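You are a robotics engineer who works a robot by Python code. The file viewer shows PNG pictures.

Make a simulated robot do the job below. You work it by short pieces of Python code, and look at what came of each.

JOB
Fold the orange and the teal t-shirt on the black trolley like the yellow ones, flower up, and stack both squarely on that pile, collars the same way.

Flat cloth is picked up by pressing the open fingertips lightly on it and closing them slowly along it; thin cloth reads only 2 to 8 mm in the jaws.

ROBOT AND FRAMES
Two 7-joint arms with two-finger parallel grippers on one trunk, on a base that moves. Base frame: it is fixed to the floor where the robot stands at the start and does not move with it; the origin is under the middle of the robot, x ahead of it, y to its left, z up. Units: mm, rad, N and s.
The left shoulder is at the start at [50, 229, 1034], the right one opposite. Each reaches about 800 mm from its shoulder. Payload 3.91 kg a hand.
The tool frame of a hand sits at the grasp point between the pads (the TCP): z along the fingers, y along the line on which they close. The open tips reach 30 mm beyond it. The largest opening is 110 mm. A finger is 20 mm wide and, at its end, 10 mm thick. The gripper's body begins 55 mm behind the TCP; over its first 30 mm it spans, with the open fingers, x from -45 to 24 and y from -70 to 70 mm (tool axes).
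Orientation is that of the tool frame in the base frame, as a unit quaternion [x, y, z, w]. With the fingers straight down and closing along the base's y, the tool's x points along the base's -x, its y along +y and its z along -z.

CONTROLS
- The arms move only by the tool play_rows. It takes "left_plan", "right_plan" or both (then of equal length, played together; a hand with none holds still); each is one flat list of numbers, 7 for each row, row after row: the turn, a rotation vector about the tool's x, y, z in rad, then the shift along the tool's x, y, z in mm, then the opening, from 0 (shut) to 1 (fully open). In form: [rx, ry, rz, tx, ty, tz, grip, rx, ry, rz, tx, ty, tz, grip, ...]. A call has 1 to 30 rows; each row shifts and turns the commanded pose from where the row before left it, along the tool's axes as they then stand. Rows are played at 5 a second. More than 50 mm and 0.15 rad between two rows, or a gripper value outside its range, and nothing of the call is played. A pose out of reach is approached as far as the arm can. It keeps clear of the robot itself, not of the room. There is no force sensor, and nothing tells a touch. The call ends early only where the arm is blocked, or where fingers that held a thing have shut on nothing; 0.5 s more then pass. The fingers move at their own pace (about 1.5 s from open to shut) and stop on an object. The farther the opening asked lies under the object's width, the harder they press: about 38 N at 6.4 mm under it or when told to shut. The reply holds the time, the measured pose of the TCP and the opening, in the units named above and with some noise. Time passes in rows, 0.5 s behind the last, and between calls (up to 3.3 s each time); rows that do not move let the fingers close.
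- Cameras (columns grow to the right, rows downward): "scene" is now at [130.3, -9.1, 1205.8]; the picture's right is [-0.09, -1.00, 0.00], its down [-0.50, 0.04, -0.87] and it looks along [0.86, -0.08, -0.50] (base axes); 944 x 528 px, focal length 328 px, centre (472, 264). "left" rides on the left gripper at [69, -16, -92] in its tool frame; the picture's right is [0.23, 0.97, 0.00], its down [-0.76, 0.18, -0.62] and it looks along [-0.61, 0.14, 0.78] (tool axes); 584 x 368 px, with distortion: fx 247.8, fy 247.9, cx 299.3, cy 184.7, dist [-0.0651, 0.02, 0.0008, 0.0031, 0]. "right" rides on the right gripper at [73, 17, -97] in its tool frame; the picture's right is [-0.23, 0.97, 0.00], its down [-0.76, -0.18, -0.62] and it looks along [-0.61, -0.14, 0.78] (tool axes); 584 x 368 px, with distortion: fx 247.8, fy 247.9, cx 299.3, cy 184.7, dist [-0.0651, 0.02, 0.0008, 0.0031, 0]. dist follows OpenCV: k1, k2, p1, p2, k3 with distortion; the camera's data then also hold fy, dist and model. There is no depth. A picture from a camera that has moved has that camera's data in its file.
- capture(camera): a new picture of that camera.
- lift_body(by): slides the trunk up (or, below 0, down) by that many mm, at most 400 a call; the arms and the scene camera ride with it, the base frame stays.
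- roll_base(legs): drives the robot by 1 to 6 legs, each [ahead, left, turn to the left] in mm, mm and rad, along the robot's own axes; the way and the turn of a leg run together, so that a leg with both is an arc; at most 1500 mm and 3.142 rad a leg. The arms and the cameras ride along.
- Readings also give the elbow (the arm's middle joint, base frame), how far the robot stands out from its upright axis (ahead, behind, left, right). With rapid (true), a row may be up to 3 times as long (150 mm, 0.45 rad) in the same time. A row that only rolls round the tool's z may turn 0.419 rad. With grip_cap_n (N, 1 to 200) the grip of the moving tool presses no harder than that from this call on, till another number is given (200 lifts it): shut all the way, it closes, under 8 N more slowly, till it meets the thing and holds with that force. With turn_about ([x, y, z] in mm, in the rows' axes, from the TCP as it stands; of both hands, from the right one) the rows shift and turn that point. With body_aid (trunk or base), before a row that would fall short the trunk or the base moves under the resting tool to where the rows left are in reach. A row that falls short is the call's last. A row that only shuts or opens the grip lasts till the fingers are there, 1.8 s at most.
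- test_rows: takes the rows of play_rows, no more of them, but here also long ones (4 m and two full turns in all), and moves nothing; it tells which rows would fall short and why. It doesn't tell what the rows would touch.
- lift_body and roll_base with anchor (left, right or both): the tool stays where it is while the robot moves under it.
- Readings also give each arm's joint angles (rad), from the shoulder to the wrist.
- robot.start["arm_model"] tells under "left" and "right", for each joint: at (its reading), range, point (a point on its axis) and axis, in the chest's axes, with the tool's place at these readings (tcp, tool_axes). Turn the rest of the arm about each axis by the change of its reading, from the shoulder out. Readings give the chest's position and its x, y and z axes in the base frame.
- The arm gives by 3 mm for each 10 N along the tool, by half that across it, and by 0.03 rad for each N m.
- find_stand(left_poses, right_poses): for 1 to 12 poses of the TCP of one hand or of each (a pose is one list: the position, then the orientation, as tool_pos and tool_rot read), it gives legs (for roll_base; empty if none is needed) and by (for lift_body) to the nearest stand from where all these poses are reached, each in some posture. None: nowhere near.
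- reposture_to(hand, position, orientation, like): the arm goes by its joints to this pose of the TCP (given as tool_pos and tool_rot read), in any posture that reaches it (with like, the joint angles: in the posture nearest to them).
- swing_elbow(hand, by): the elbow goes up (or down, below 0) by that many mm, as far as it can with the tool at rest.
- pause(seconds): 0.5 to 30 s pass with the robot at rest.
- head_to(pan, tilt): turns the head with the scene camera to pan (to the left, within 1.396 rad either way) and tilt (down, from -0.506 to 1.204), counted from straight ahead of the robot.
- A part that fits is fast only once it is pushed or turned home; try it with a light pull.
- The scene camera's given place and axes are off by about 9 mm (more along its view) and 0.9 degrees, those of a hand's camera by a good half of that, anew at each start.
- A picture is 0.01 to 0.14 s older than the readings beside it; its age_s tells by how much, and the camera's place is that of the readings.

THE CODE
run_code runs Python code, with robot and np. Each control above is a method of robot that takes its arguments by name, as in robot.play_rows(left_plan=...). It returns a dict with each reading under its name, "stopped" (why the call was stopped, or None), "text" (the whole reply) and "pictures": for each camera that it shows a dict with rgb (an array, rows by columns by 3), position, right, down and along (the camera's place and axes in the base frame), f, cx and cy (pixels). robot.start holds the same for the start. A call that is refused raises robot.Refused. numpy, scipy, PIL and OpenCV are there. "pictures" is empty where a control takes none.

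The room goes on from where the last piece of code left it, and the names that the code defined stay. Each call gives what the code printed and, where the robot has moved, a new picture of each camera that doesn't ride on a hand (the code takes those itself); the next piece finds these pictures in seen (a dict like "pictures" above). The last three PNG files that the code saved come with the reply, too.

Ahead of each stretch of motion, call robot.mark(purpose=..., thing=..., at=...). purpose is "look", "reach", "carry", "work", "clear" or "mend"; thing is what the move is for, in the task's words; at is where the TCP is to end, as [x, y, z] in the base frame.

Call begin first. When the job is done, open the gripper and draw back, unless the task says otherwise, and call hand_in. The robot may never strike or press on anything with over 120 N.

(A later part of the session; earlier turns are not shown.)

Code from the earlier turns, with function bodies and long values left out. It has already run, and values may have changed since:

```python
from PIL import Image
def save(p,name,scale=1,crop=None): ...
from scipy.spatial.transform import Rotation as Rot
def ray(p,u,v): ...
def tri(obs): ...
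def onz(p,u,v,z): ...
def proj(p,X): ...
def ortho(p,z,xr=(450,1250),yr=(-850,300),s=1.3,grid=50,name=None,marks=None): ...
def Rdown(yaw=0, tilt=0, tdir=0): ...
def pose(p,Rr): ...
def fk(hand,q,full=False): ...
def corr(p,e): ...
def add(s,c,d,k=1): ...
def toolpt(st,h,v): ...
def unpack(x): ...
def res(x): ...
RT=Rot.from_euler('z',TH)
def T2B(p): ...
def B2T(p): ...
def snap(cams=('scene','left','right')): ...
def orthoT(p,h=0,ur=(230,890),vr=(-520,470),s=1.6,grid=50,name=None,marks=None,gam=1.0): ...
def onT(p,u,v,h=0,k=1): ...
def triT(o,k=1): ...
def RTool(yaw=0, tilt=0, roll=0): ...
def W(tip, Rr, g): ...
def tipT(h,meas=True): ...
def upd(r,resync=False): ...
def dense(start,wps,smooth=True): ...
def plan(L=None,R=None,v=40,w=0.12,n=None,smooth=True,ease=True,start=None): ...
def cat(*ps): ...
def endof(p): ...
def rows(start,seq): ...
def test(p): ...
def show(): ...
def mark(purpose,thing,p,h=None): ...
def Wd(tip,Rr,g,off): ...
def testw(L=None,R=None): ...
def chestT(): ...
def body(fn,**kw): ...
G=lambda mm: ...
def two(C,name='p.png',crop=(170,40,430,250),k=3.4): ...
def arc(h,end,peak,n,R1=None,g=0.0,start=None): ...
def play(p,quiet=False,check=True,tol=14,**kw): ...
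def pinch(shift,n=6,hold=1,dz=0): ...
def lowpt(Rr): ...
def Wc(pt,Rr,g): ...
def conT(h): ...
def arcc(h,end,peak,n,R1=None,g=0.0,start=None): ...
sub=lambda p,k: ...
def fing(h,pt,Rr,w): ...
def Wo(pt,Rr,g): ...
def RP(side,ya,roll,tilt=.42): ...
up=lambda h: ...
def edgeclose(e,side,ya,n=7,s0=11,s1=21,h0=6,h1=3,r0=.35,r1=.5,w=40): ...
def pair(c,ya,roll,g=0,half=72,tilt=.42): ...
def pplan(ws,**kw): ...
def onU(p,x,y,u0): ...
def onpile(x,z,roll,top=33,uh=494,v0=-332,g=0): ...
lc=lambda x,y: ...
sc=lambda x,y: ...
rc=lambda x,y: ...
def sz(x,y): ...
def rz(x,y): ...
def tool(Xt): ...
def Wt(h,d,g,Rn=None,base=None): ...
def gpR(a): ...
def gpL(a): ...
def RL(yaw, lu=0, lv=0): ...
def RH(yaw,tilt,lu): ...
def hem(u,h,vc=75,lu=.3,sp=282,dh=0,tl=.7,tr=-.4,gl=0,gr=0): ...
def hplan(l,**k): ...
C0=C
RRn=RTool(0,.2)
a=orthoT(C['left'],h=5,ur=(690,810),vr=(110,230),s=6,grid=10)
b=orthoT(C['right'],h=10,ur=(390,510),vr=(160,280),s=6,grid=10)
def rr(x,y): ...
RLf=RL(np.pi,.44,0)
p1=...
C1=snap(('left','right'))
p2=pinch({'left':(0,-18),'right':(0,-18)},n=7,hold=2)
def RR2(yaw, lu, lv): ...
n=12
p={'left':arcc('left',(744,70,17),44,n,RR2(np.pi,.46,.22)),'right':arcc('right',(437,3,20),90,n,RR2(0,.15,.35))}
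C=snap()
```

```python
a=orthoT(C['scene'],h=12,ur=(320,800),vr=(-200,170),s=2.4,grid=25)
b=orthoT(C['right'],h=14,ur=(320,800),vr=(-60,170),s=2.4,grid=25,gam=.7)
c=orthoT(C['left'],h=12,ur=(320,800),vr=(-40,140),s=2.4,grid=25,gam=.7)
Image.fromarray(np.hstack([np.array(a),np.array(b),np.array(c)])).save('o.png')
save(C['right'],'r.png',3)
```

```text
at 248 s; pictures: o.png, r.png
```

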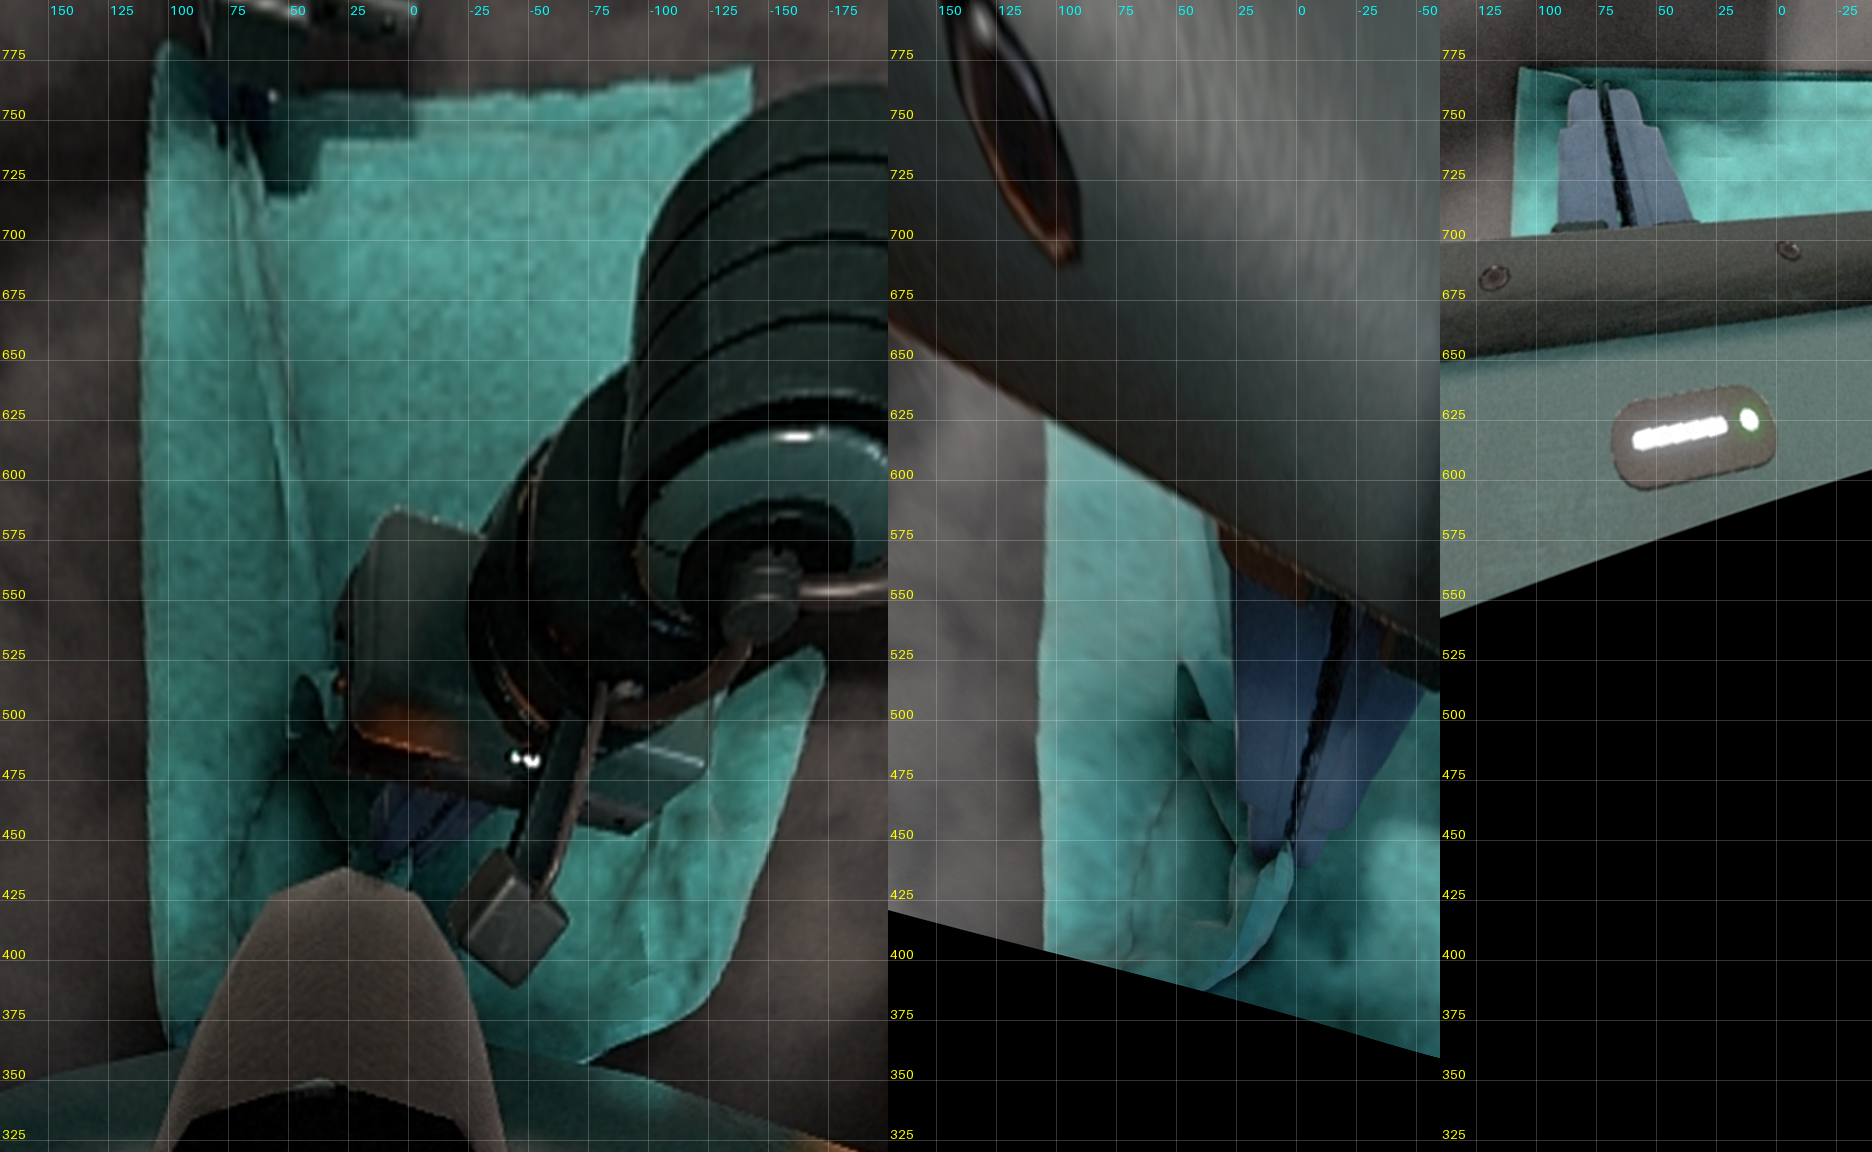

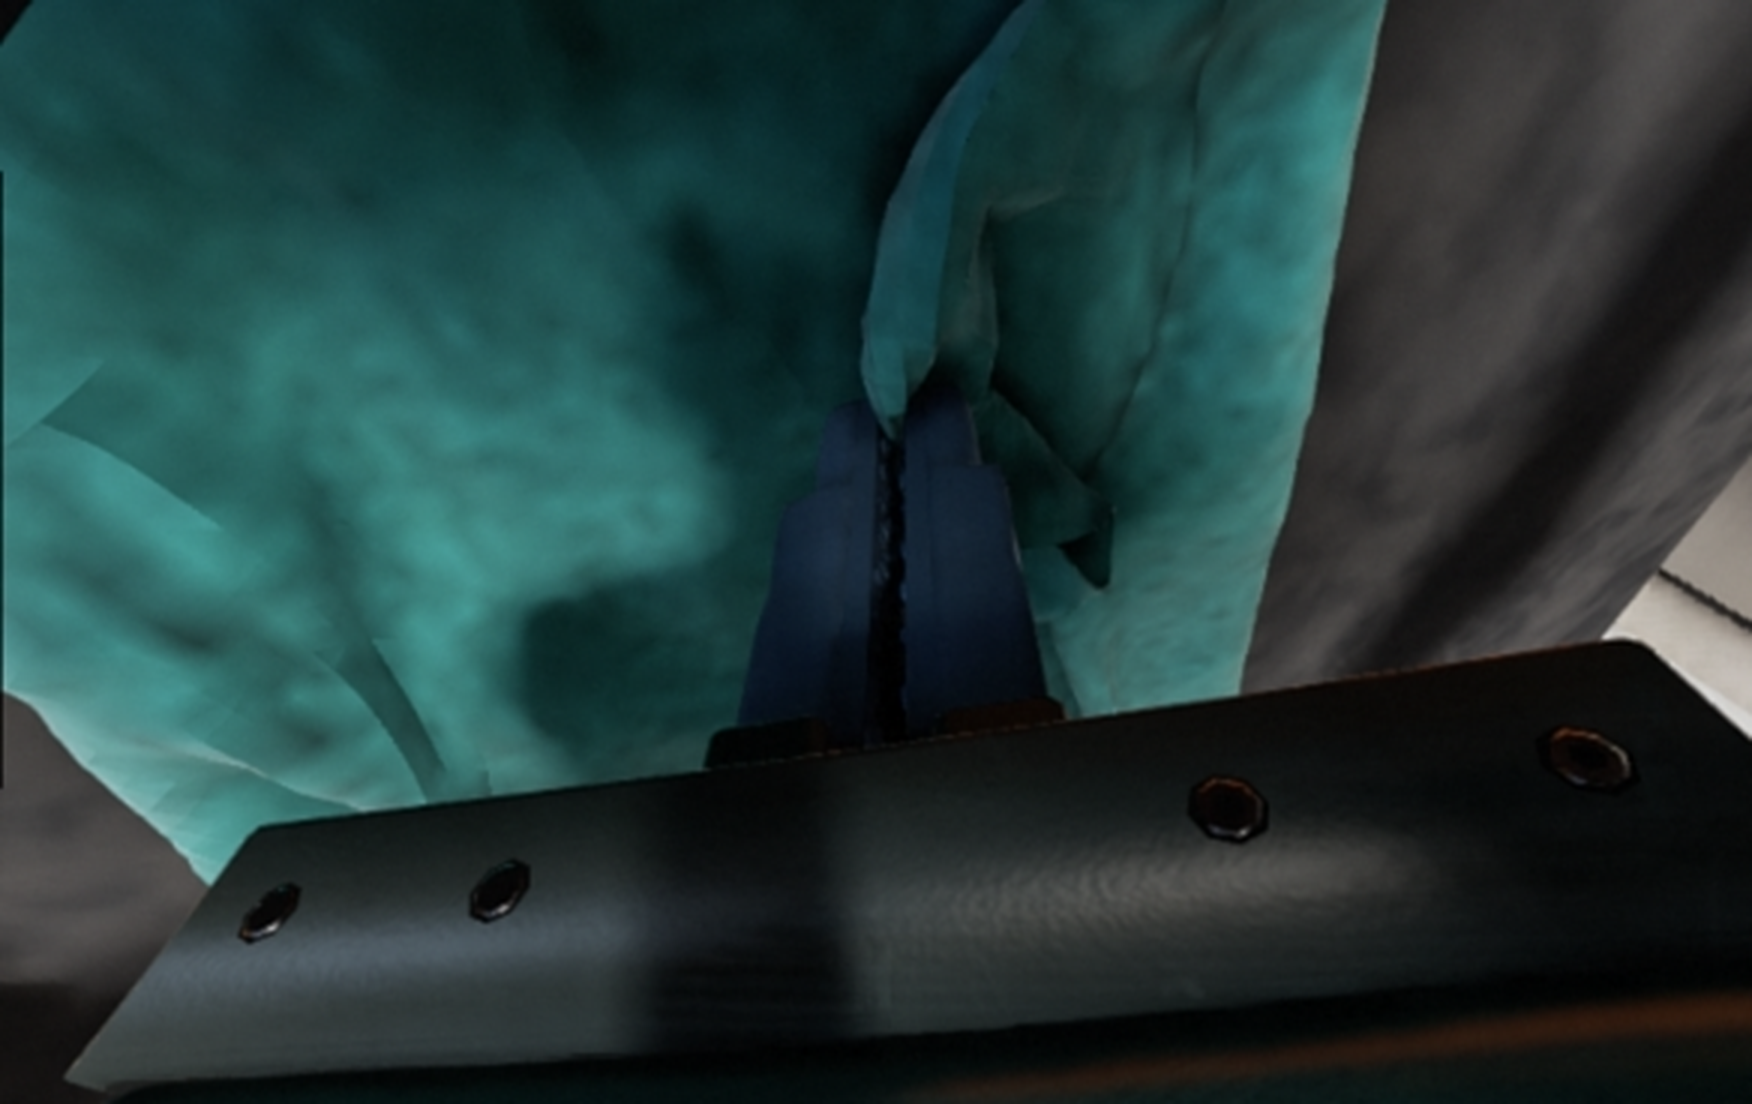

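```python
La=RR2(np.pi,.46,.2);Ra=RR2(0,.15,.3)
p=plan(L=[Wc((744,60,16),La,G(20)),Wc((744,48,16),La,G(38)),Wc((743,30,21),RR2(np.pi,.46,.12),G(42)),Wc((725,25,55),RR2(np.pi,.42,.05),G(44)),Wc((660,60,105),RR2(np.pi,.3,0),G(48))],
       R=[Wc((437,-7,18),Ra,G(20)),Wc((437,-19,18),Ra,G(38)),Wc((438,-40,24),RR2(0,.15,.2),G(42)),Wc((455,-75,65),RR2(0,.2,.12),G(44)),Wc((540,-170,115),RR2(0,.3,.05),G(46))],v=17,w=.14,n=None)
# slow for the stroke, faster in the air
p1=plan(L=[Wc((744,60,16),La,G(20)),Wc((744,48,16),La,G(38)),Wc((743,30,21),RR2(np.pi,.46,.12),G(42))],
        R=[Wc((437,-7,18),Ra,G(20)),Wc((437,-19,18),Ra,G(38)),Wc((438,-40,24),RR2(0,.15,.2),G(42))],n=5,ease=False)
p2=plan(L=[Wc((735,22,50),RR2(np.pi,.44,.05),G(44)),Wc((670,60,105),RR2(np.pi,.3,0),G(48))],
        R=[Wc((448,-70,62),RR2(0,.2,.12),G(44)),Wc((560,-175,115),RR2(0,.3,.05),G(46))],v=42,w=.14,start=endof(p1))
p=cat(p1,p2)
mark('clear','teal t-shirt',p,'right');play(p)
C=snap()
save(C['scene'],'s.png',2)
orthoT(C['scene'],h=12,ur=(320,800),vr=(-230,170),s=2.4,grid=25,name='o.png')
```

```text
left tip [679.8  61.2 107.3] err [ 1.2  1.3 -0.3] 0.005 w 48.3 q [1.813, 0.194, -1.988, 1.223, -1.473, 1.15, 1.028] elb [427. 286. 386.]
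right tip [ 569.6 -173.5  116.9] err [ 1.   1.7 -0.8] 0.003 w 44.8 q [1.48, 0.857, -1.436, 1.927, -1.843, 1.466, -2.072] elb [ 341. -434.  303.]
t 251.2 chest [ 75.4  16.7 319.8] stopped None
at 251 s; pictures: scene, s.png, o.png
```

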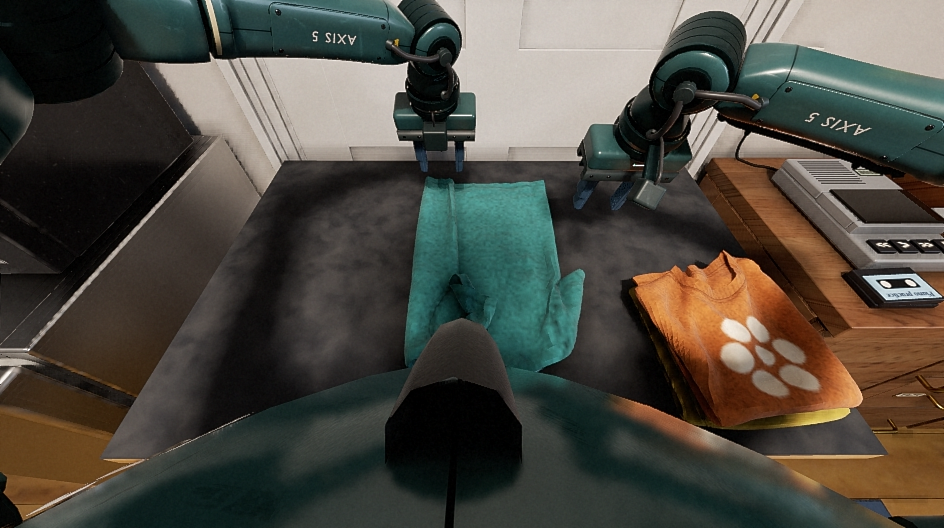

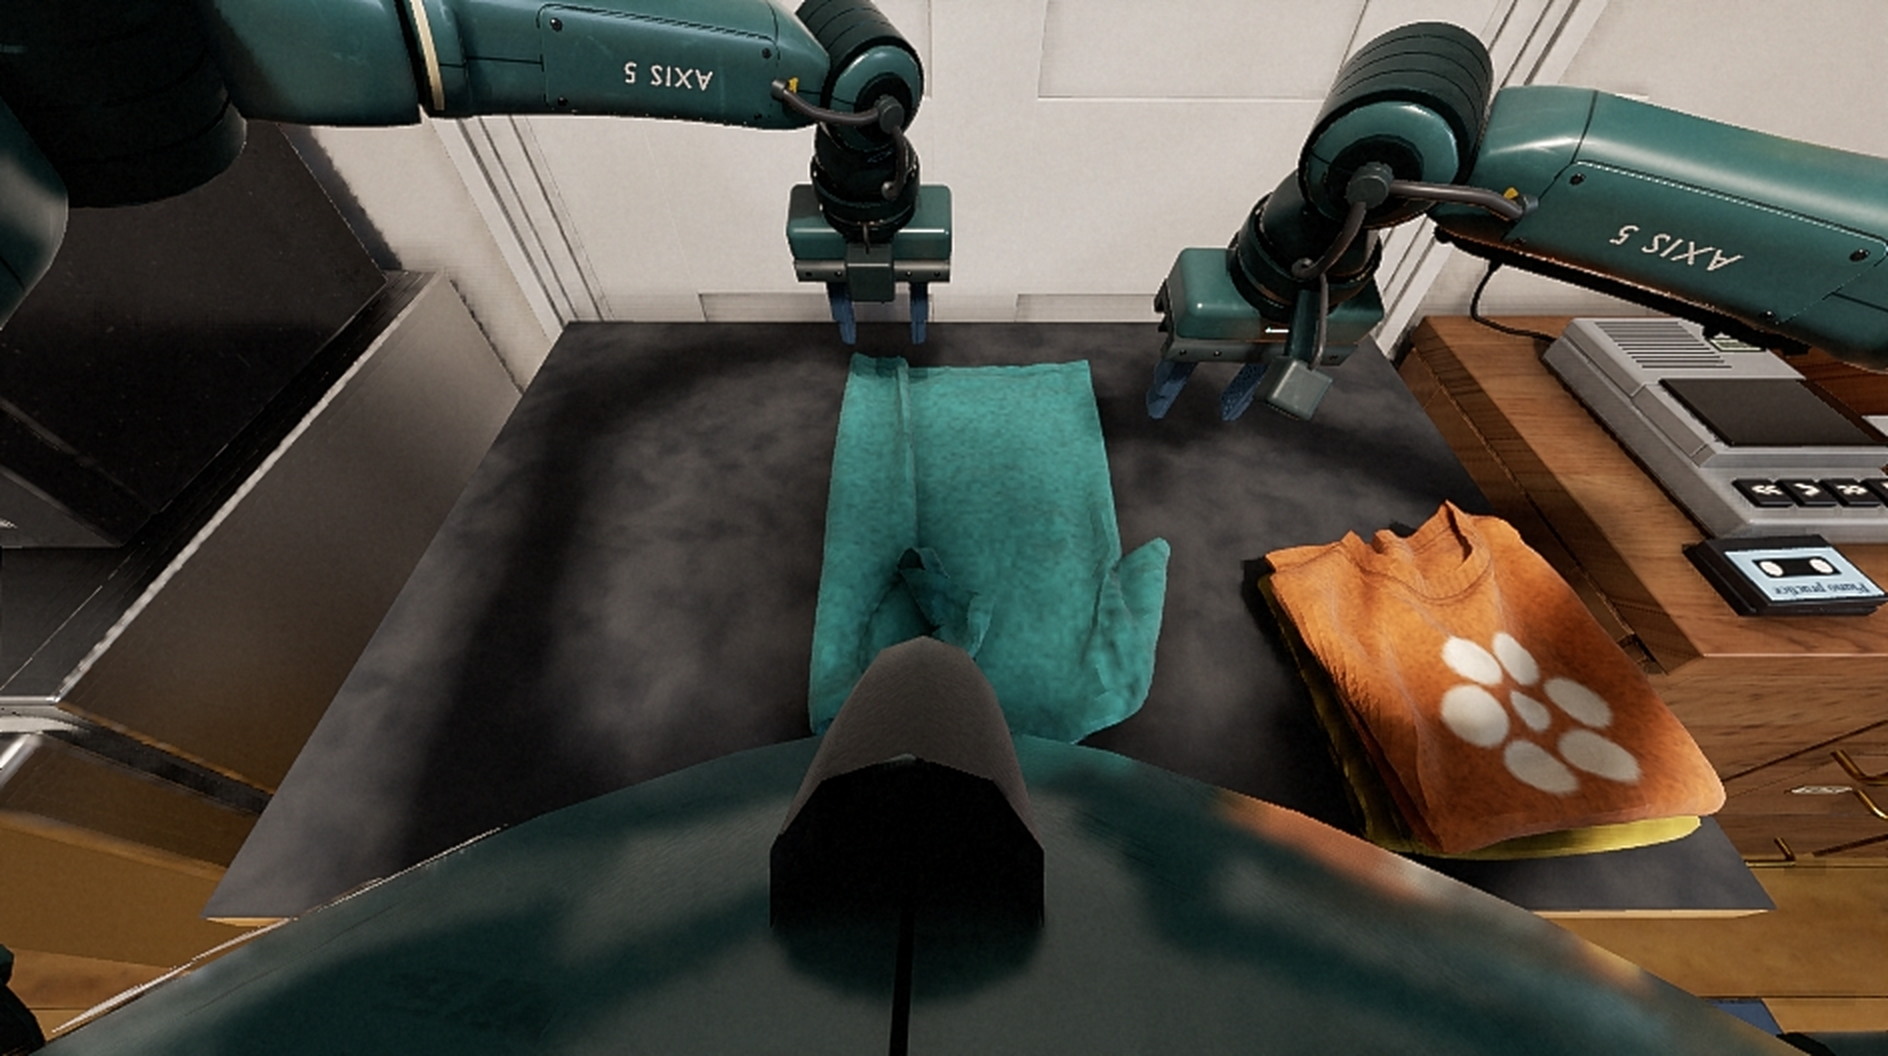

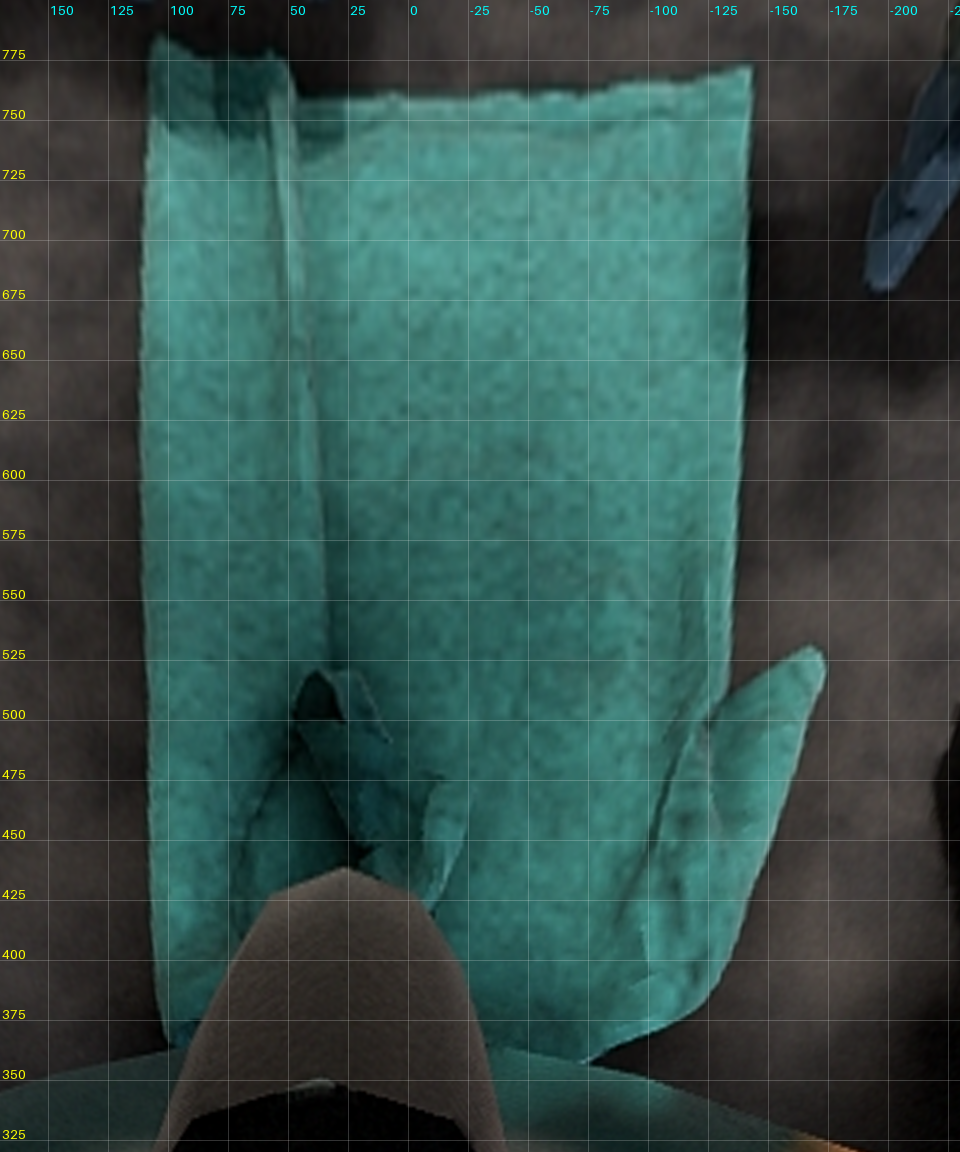

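```python
RRf=RR2(0,.42,0); RLn=RR2(np.pi-.22,.2,0)
pa=plan(L=[Wc((575,20,105),RR2(np.pi-.08,.25,0),G(48)),Wc((500,-40,95),RR2(np.pi-.15,.2,0),G(50))],
        R=[Wc((680,-165,90),RR2(0,.4,0),G(46)),Wc((738,-146,52),RRf,G(46))],v=46,w=.14)
pb=plan(L=[Wc((465,-110,75),RLn,G(50)),Wc((452,-146,48),RLn,G(50))],R=[Wc((744,-144,40),RRf,G(46)),Wc((745,-143,30),RRf,G(46))],v=40,w=.14,start=endof(pa))
print(test(cat(pa,pb)))
mark('reach','teal t-shirt (right side and sleeve)',pb,'left');play(pa)
C1=snap(('left','scene'))
save(C1['left'],'l.png',3)
save(C1['scene'],'s.png',2)
```

```text
every row is in reach
left tip [510.4 -40.6  97.6] err [1.8 0.8 0.8] 0.005 w 48.3 q [1.895, 0.047, -1.941, 1.644, -1.461, 1.199, 1.408] elb [423. 240. 413.]
right tip [ 746.3 -144.5   54.3] err [ 0.2  1.7 -1.4] 0.007 w 44.8 q [1.408, 0.408, -1.494, 1.1, -1.99, 1.203, -2.396] elb [ 413. -317.  275.]
t 253.0 chest [ 75.5  17.2 320.4] stopped None
at 253 s; pictures: scene, l.png, s.png
```

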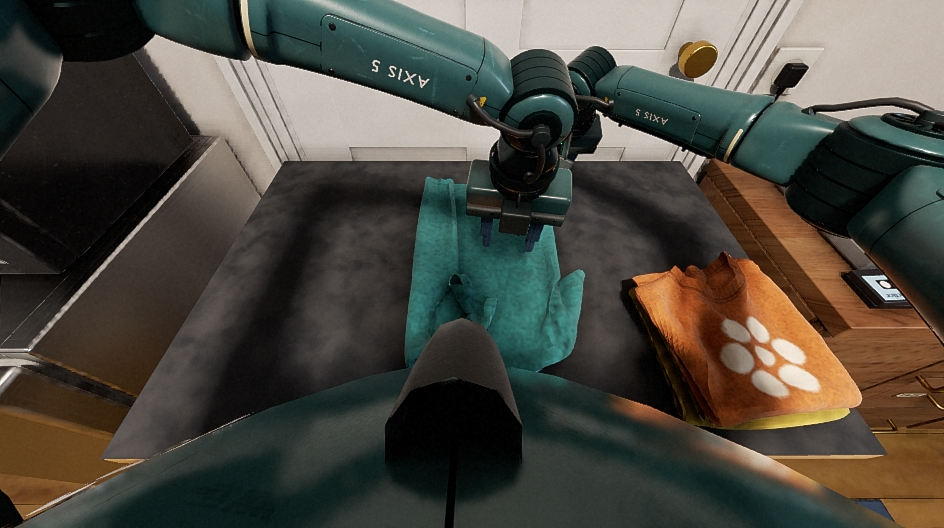

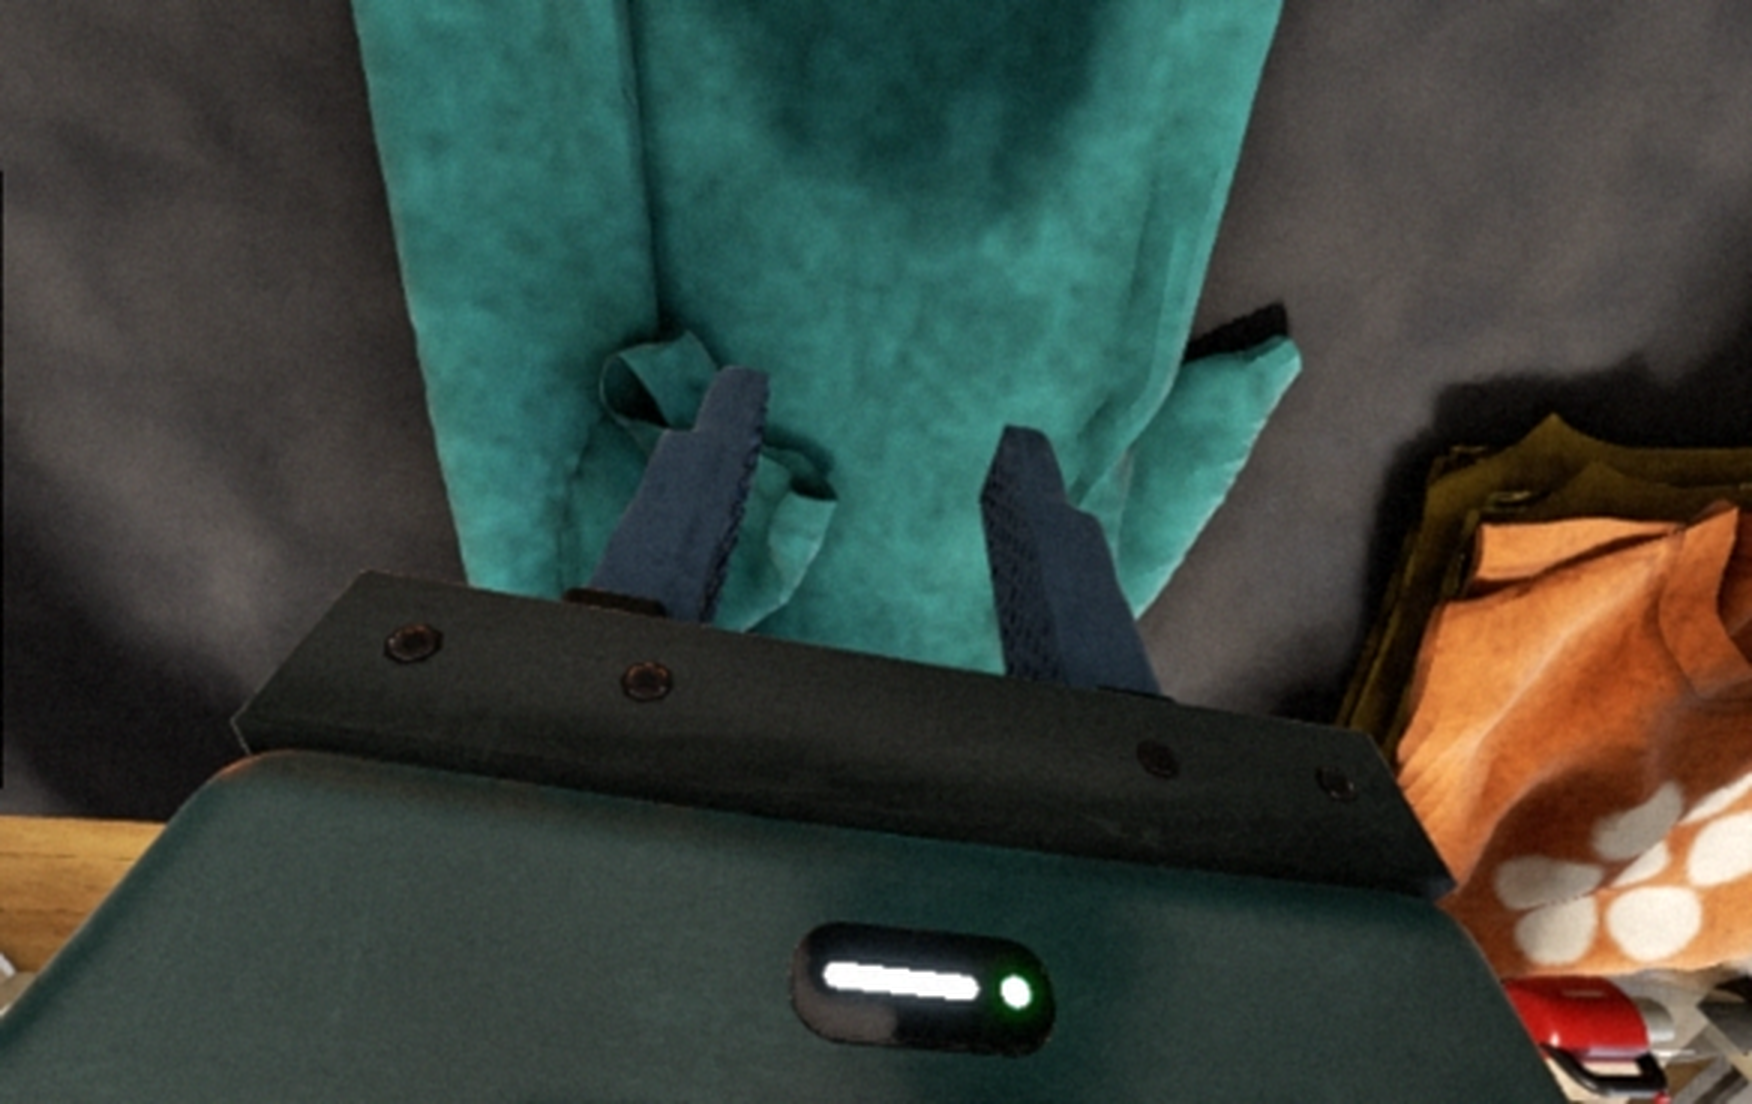

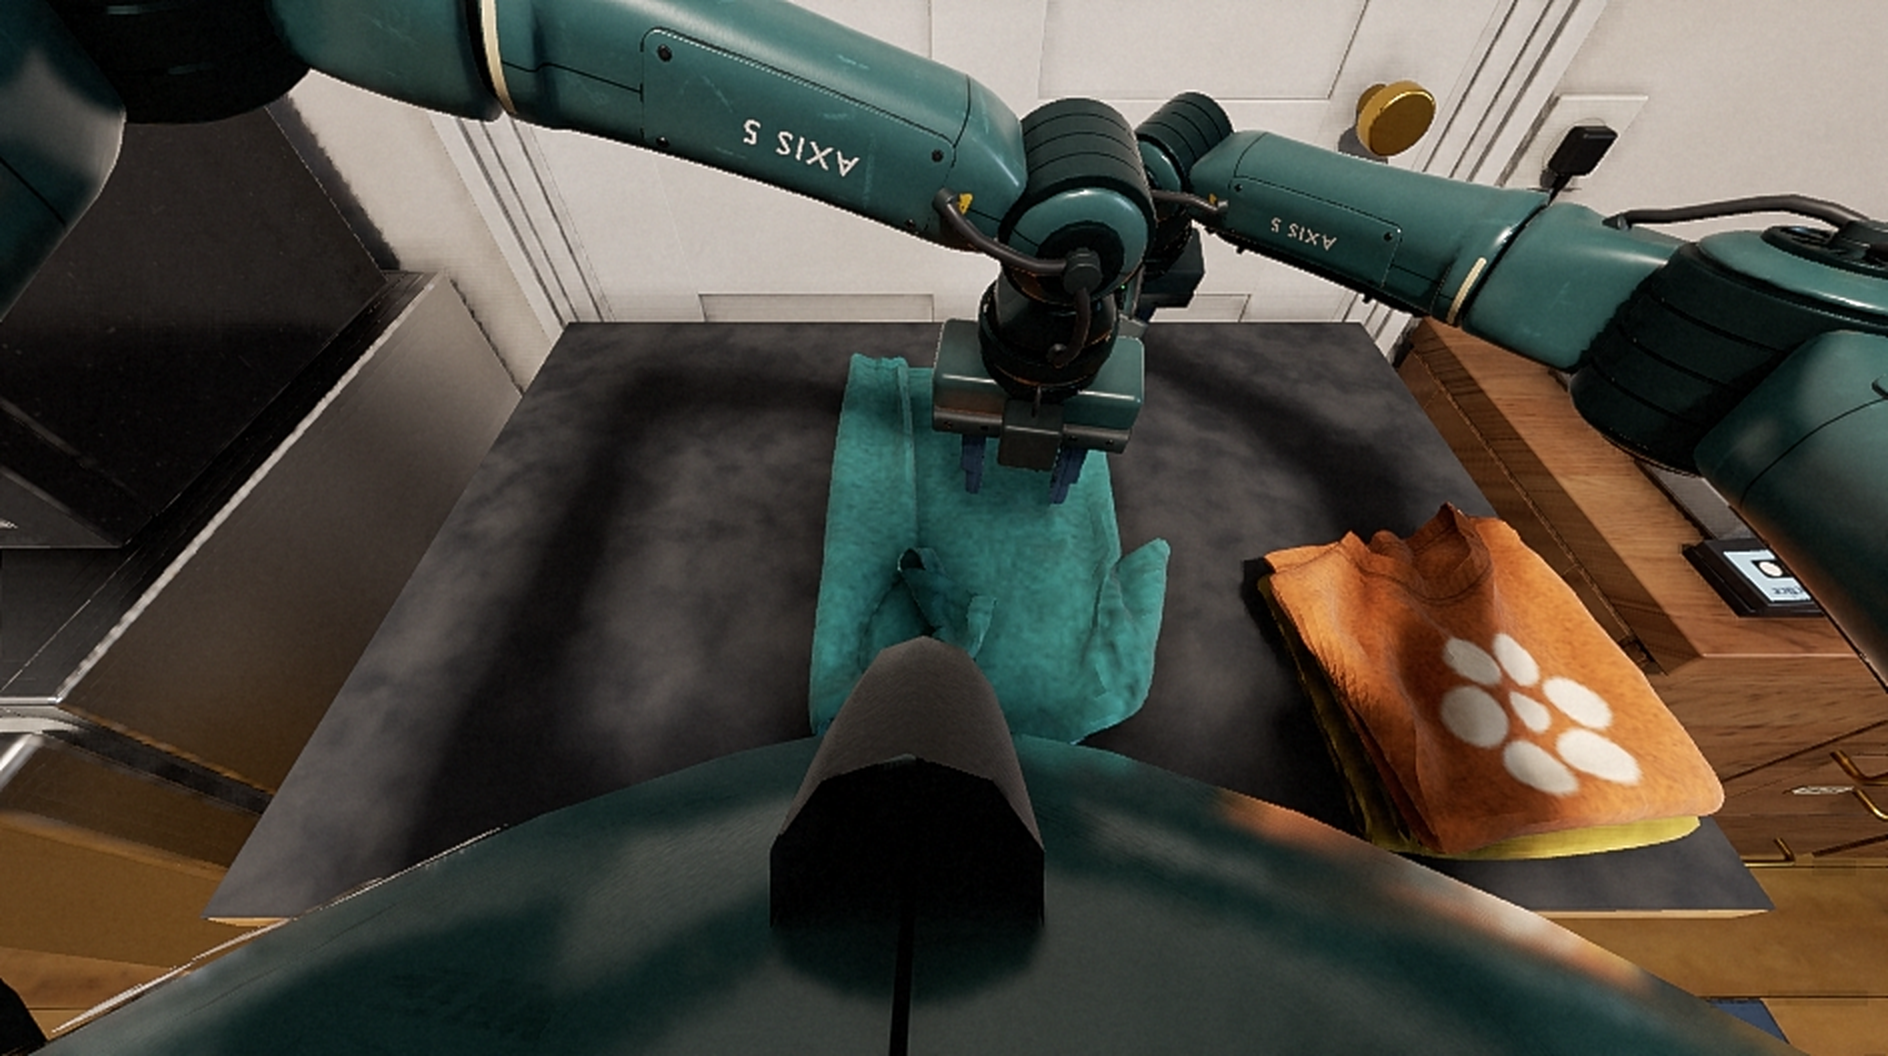

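```python
for nm,a,b in [('loop',(603,380),(899,565)),('loopfar',(690,333),(931,548)),('tip',(835,497),(995,600)),('Rtip',(1297,352),(1167,542)),('Rarm',(1130,455),(1113,575)),('loopnear',(640,440),(915,600))]:
    print(nm,triT([(C1['left'],a[0]/3,a[1]/3),(C1['scene'],b[0]/2,b[1]/2)]))
save(C1['scene'],'s.png',9,(410,255,600,375))
save(C1['left'],'l.png',7,(170,80,450,230))
```

```text
loop (array([498.8,  46.2,  18.6]), [0.5, 0.5])
loopfar (array([515.1,  19.9,  18.8]), [1.8, 1.8])
tip (array([464.9, -27.5,  20.1]), [0.4, 0.4])
Rtip (array([ 523.3, -170.9,   16.1]), [0.6, 0.6])
Rarm (array([ 487.1, -120.9,   21.7]), [1.0, 1.0])
loopnear (array([475. ,  36.4,   6.6]), [2.7, 2.7])
at 253 s; pictures: s.png, l.png
```

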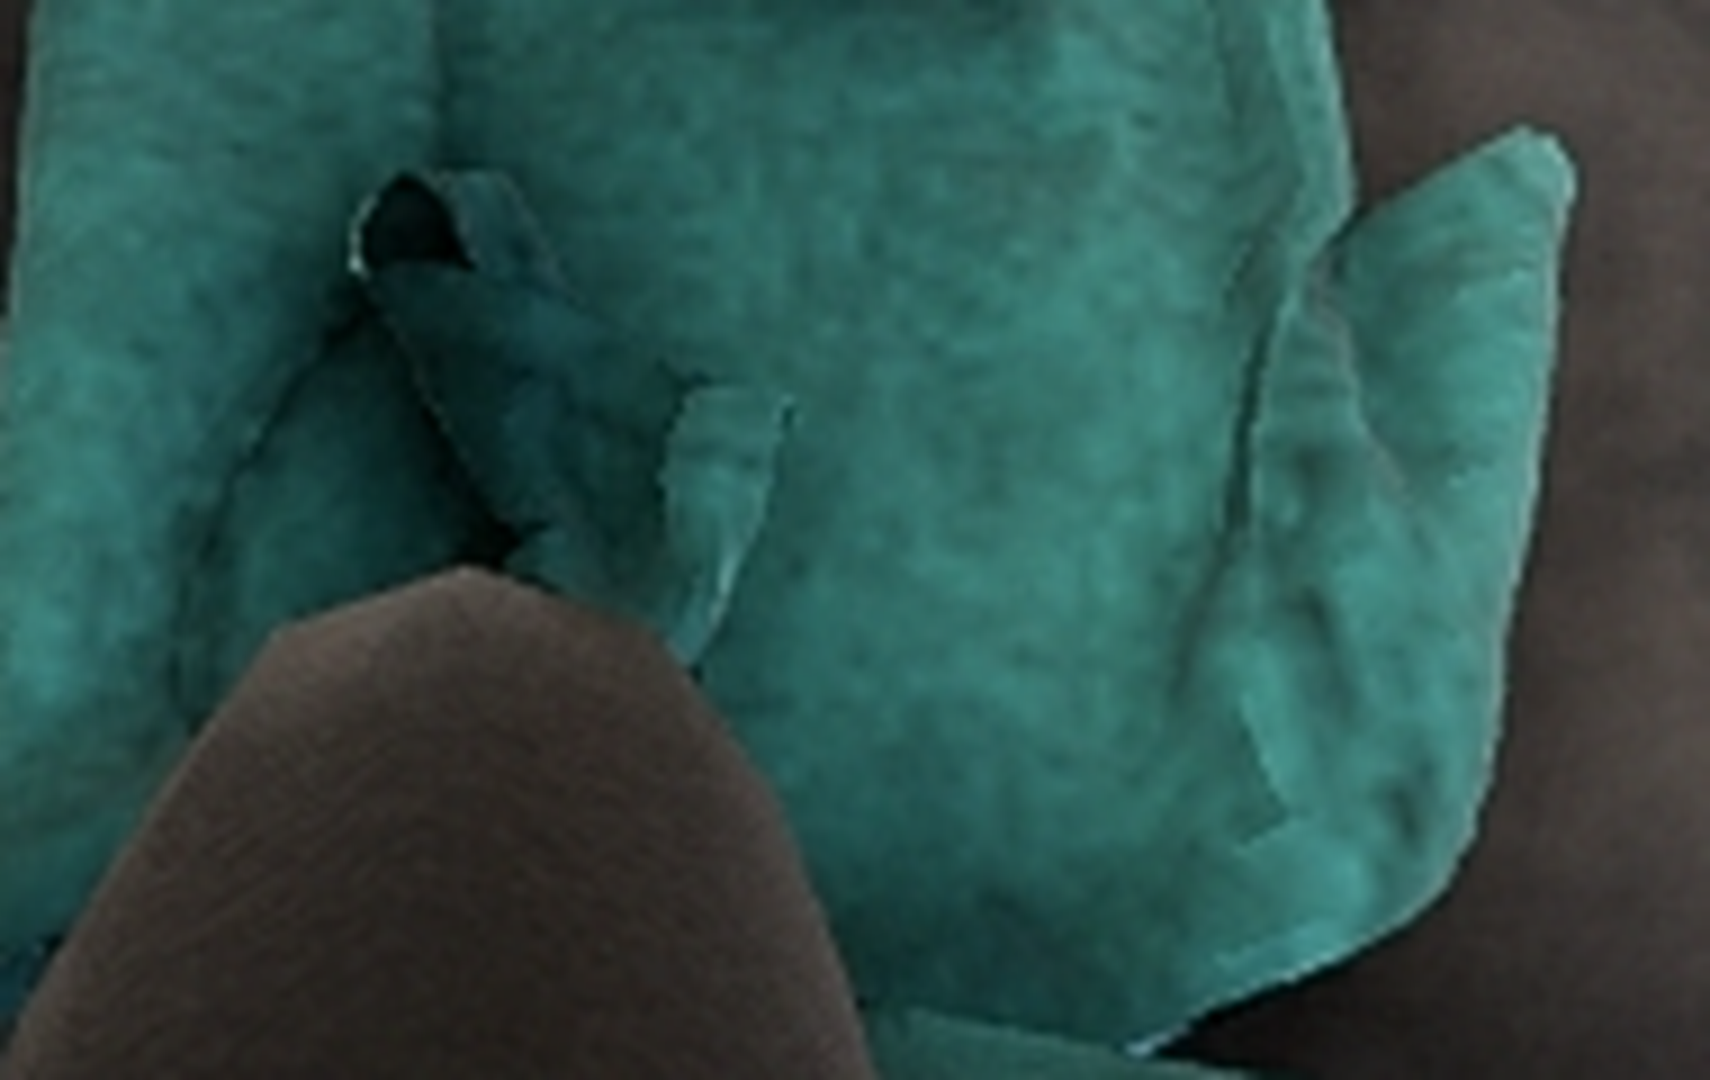

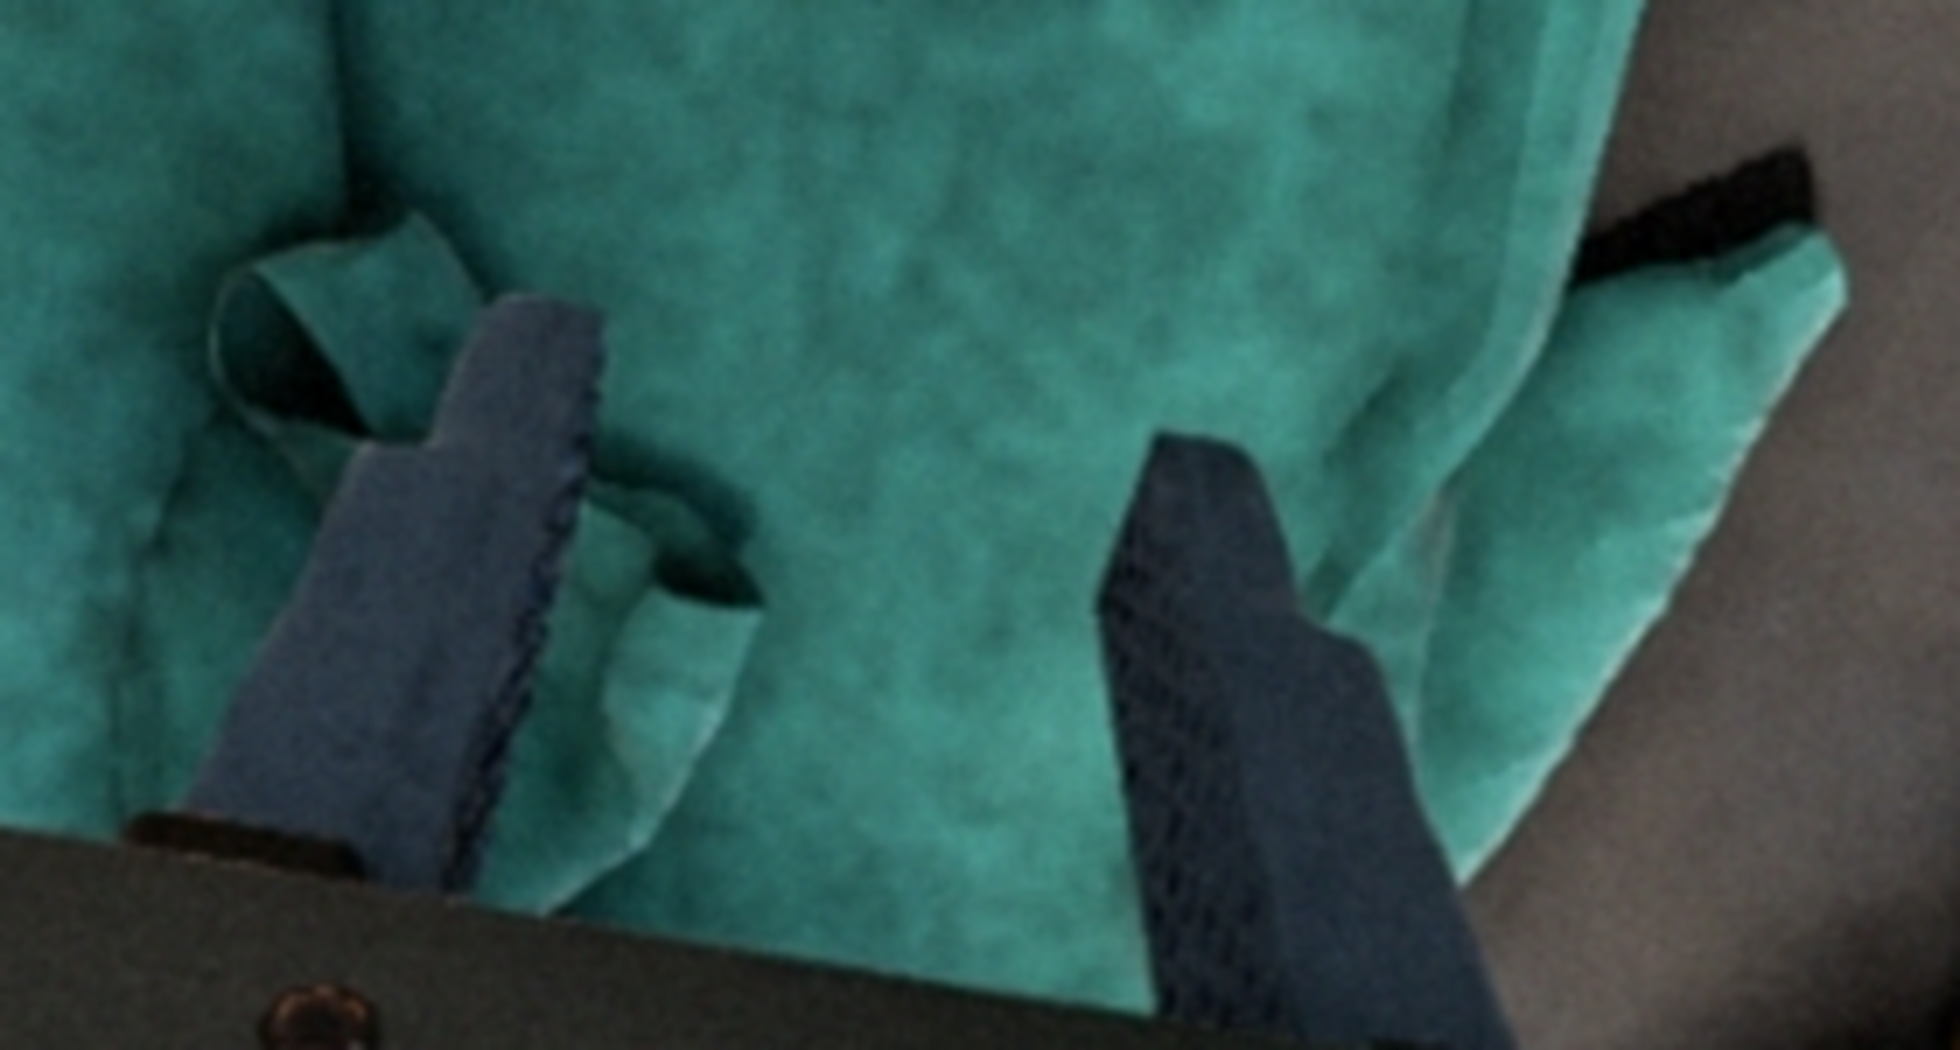

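```python
mark('reach','teal t-shirt (right side and sleeve)',pb,'left');play(pb)
C=snap()
two(C,'p.png',crop=(130,0,450,220),k=3)
a=orthoT(C['right'],h=5,ur=(690,810),vr=(-200,-80),s=6,grid=10)
b=orthoT(C['left'],h=12,ur=(410,530),vr=(-210,-90),s=6,grid=10)
Image.fromarray(np.hstack([np.array(b),np.array(a)])).save('o.png')
```

```text
left tip [ 461.9 -147.2   50.6] err [1.2 0.7 0.9] 0.007 w 48.3 q [1.782, -0.305, -1.946, 1.403, -1.496, 1.199, 1.484] elb [411. 133. 374.]
right tip [ 753.6 -141.2   32.3] err [ 0.4  2.  -1.4] 0.006 w 44.8 q [1.377, 0.368, -1.503, 1.025, -2.0, 1.154, -2.417] elb [ 416. -306.  265.]
t 254.8 chest [ 75.5  17.1 320.4] stopped None
at 255 s; pictures: scene, p.png, o.png
```

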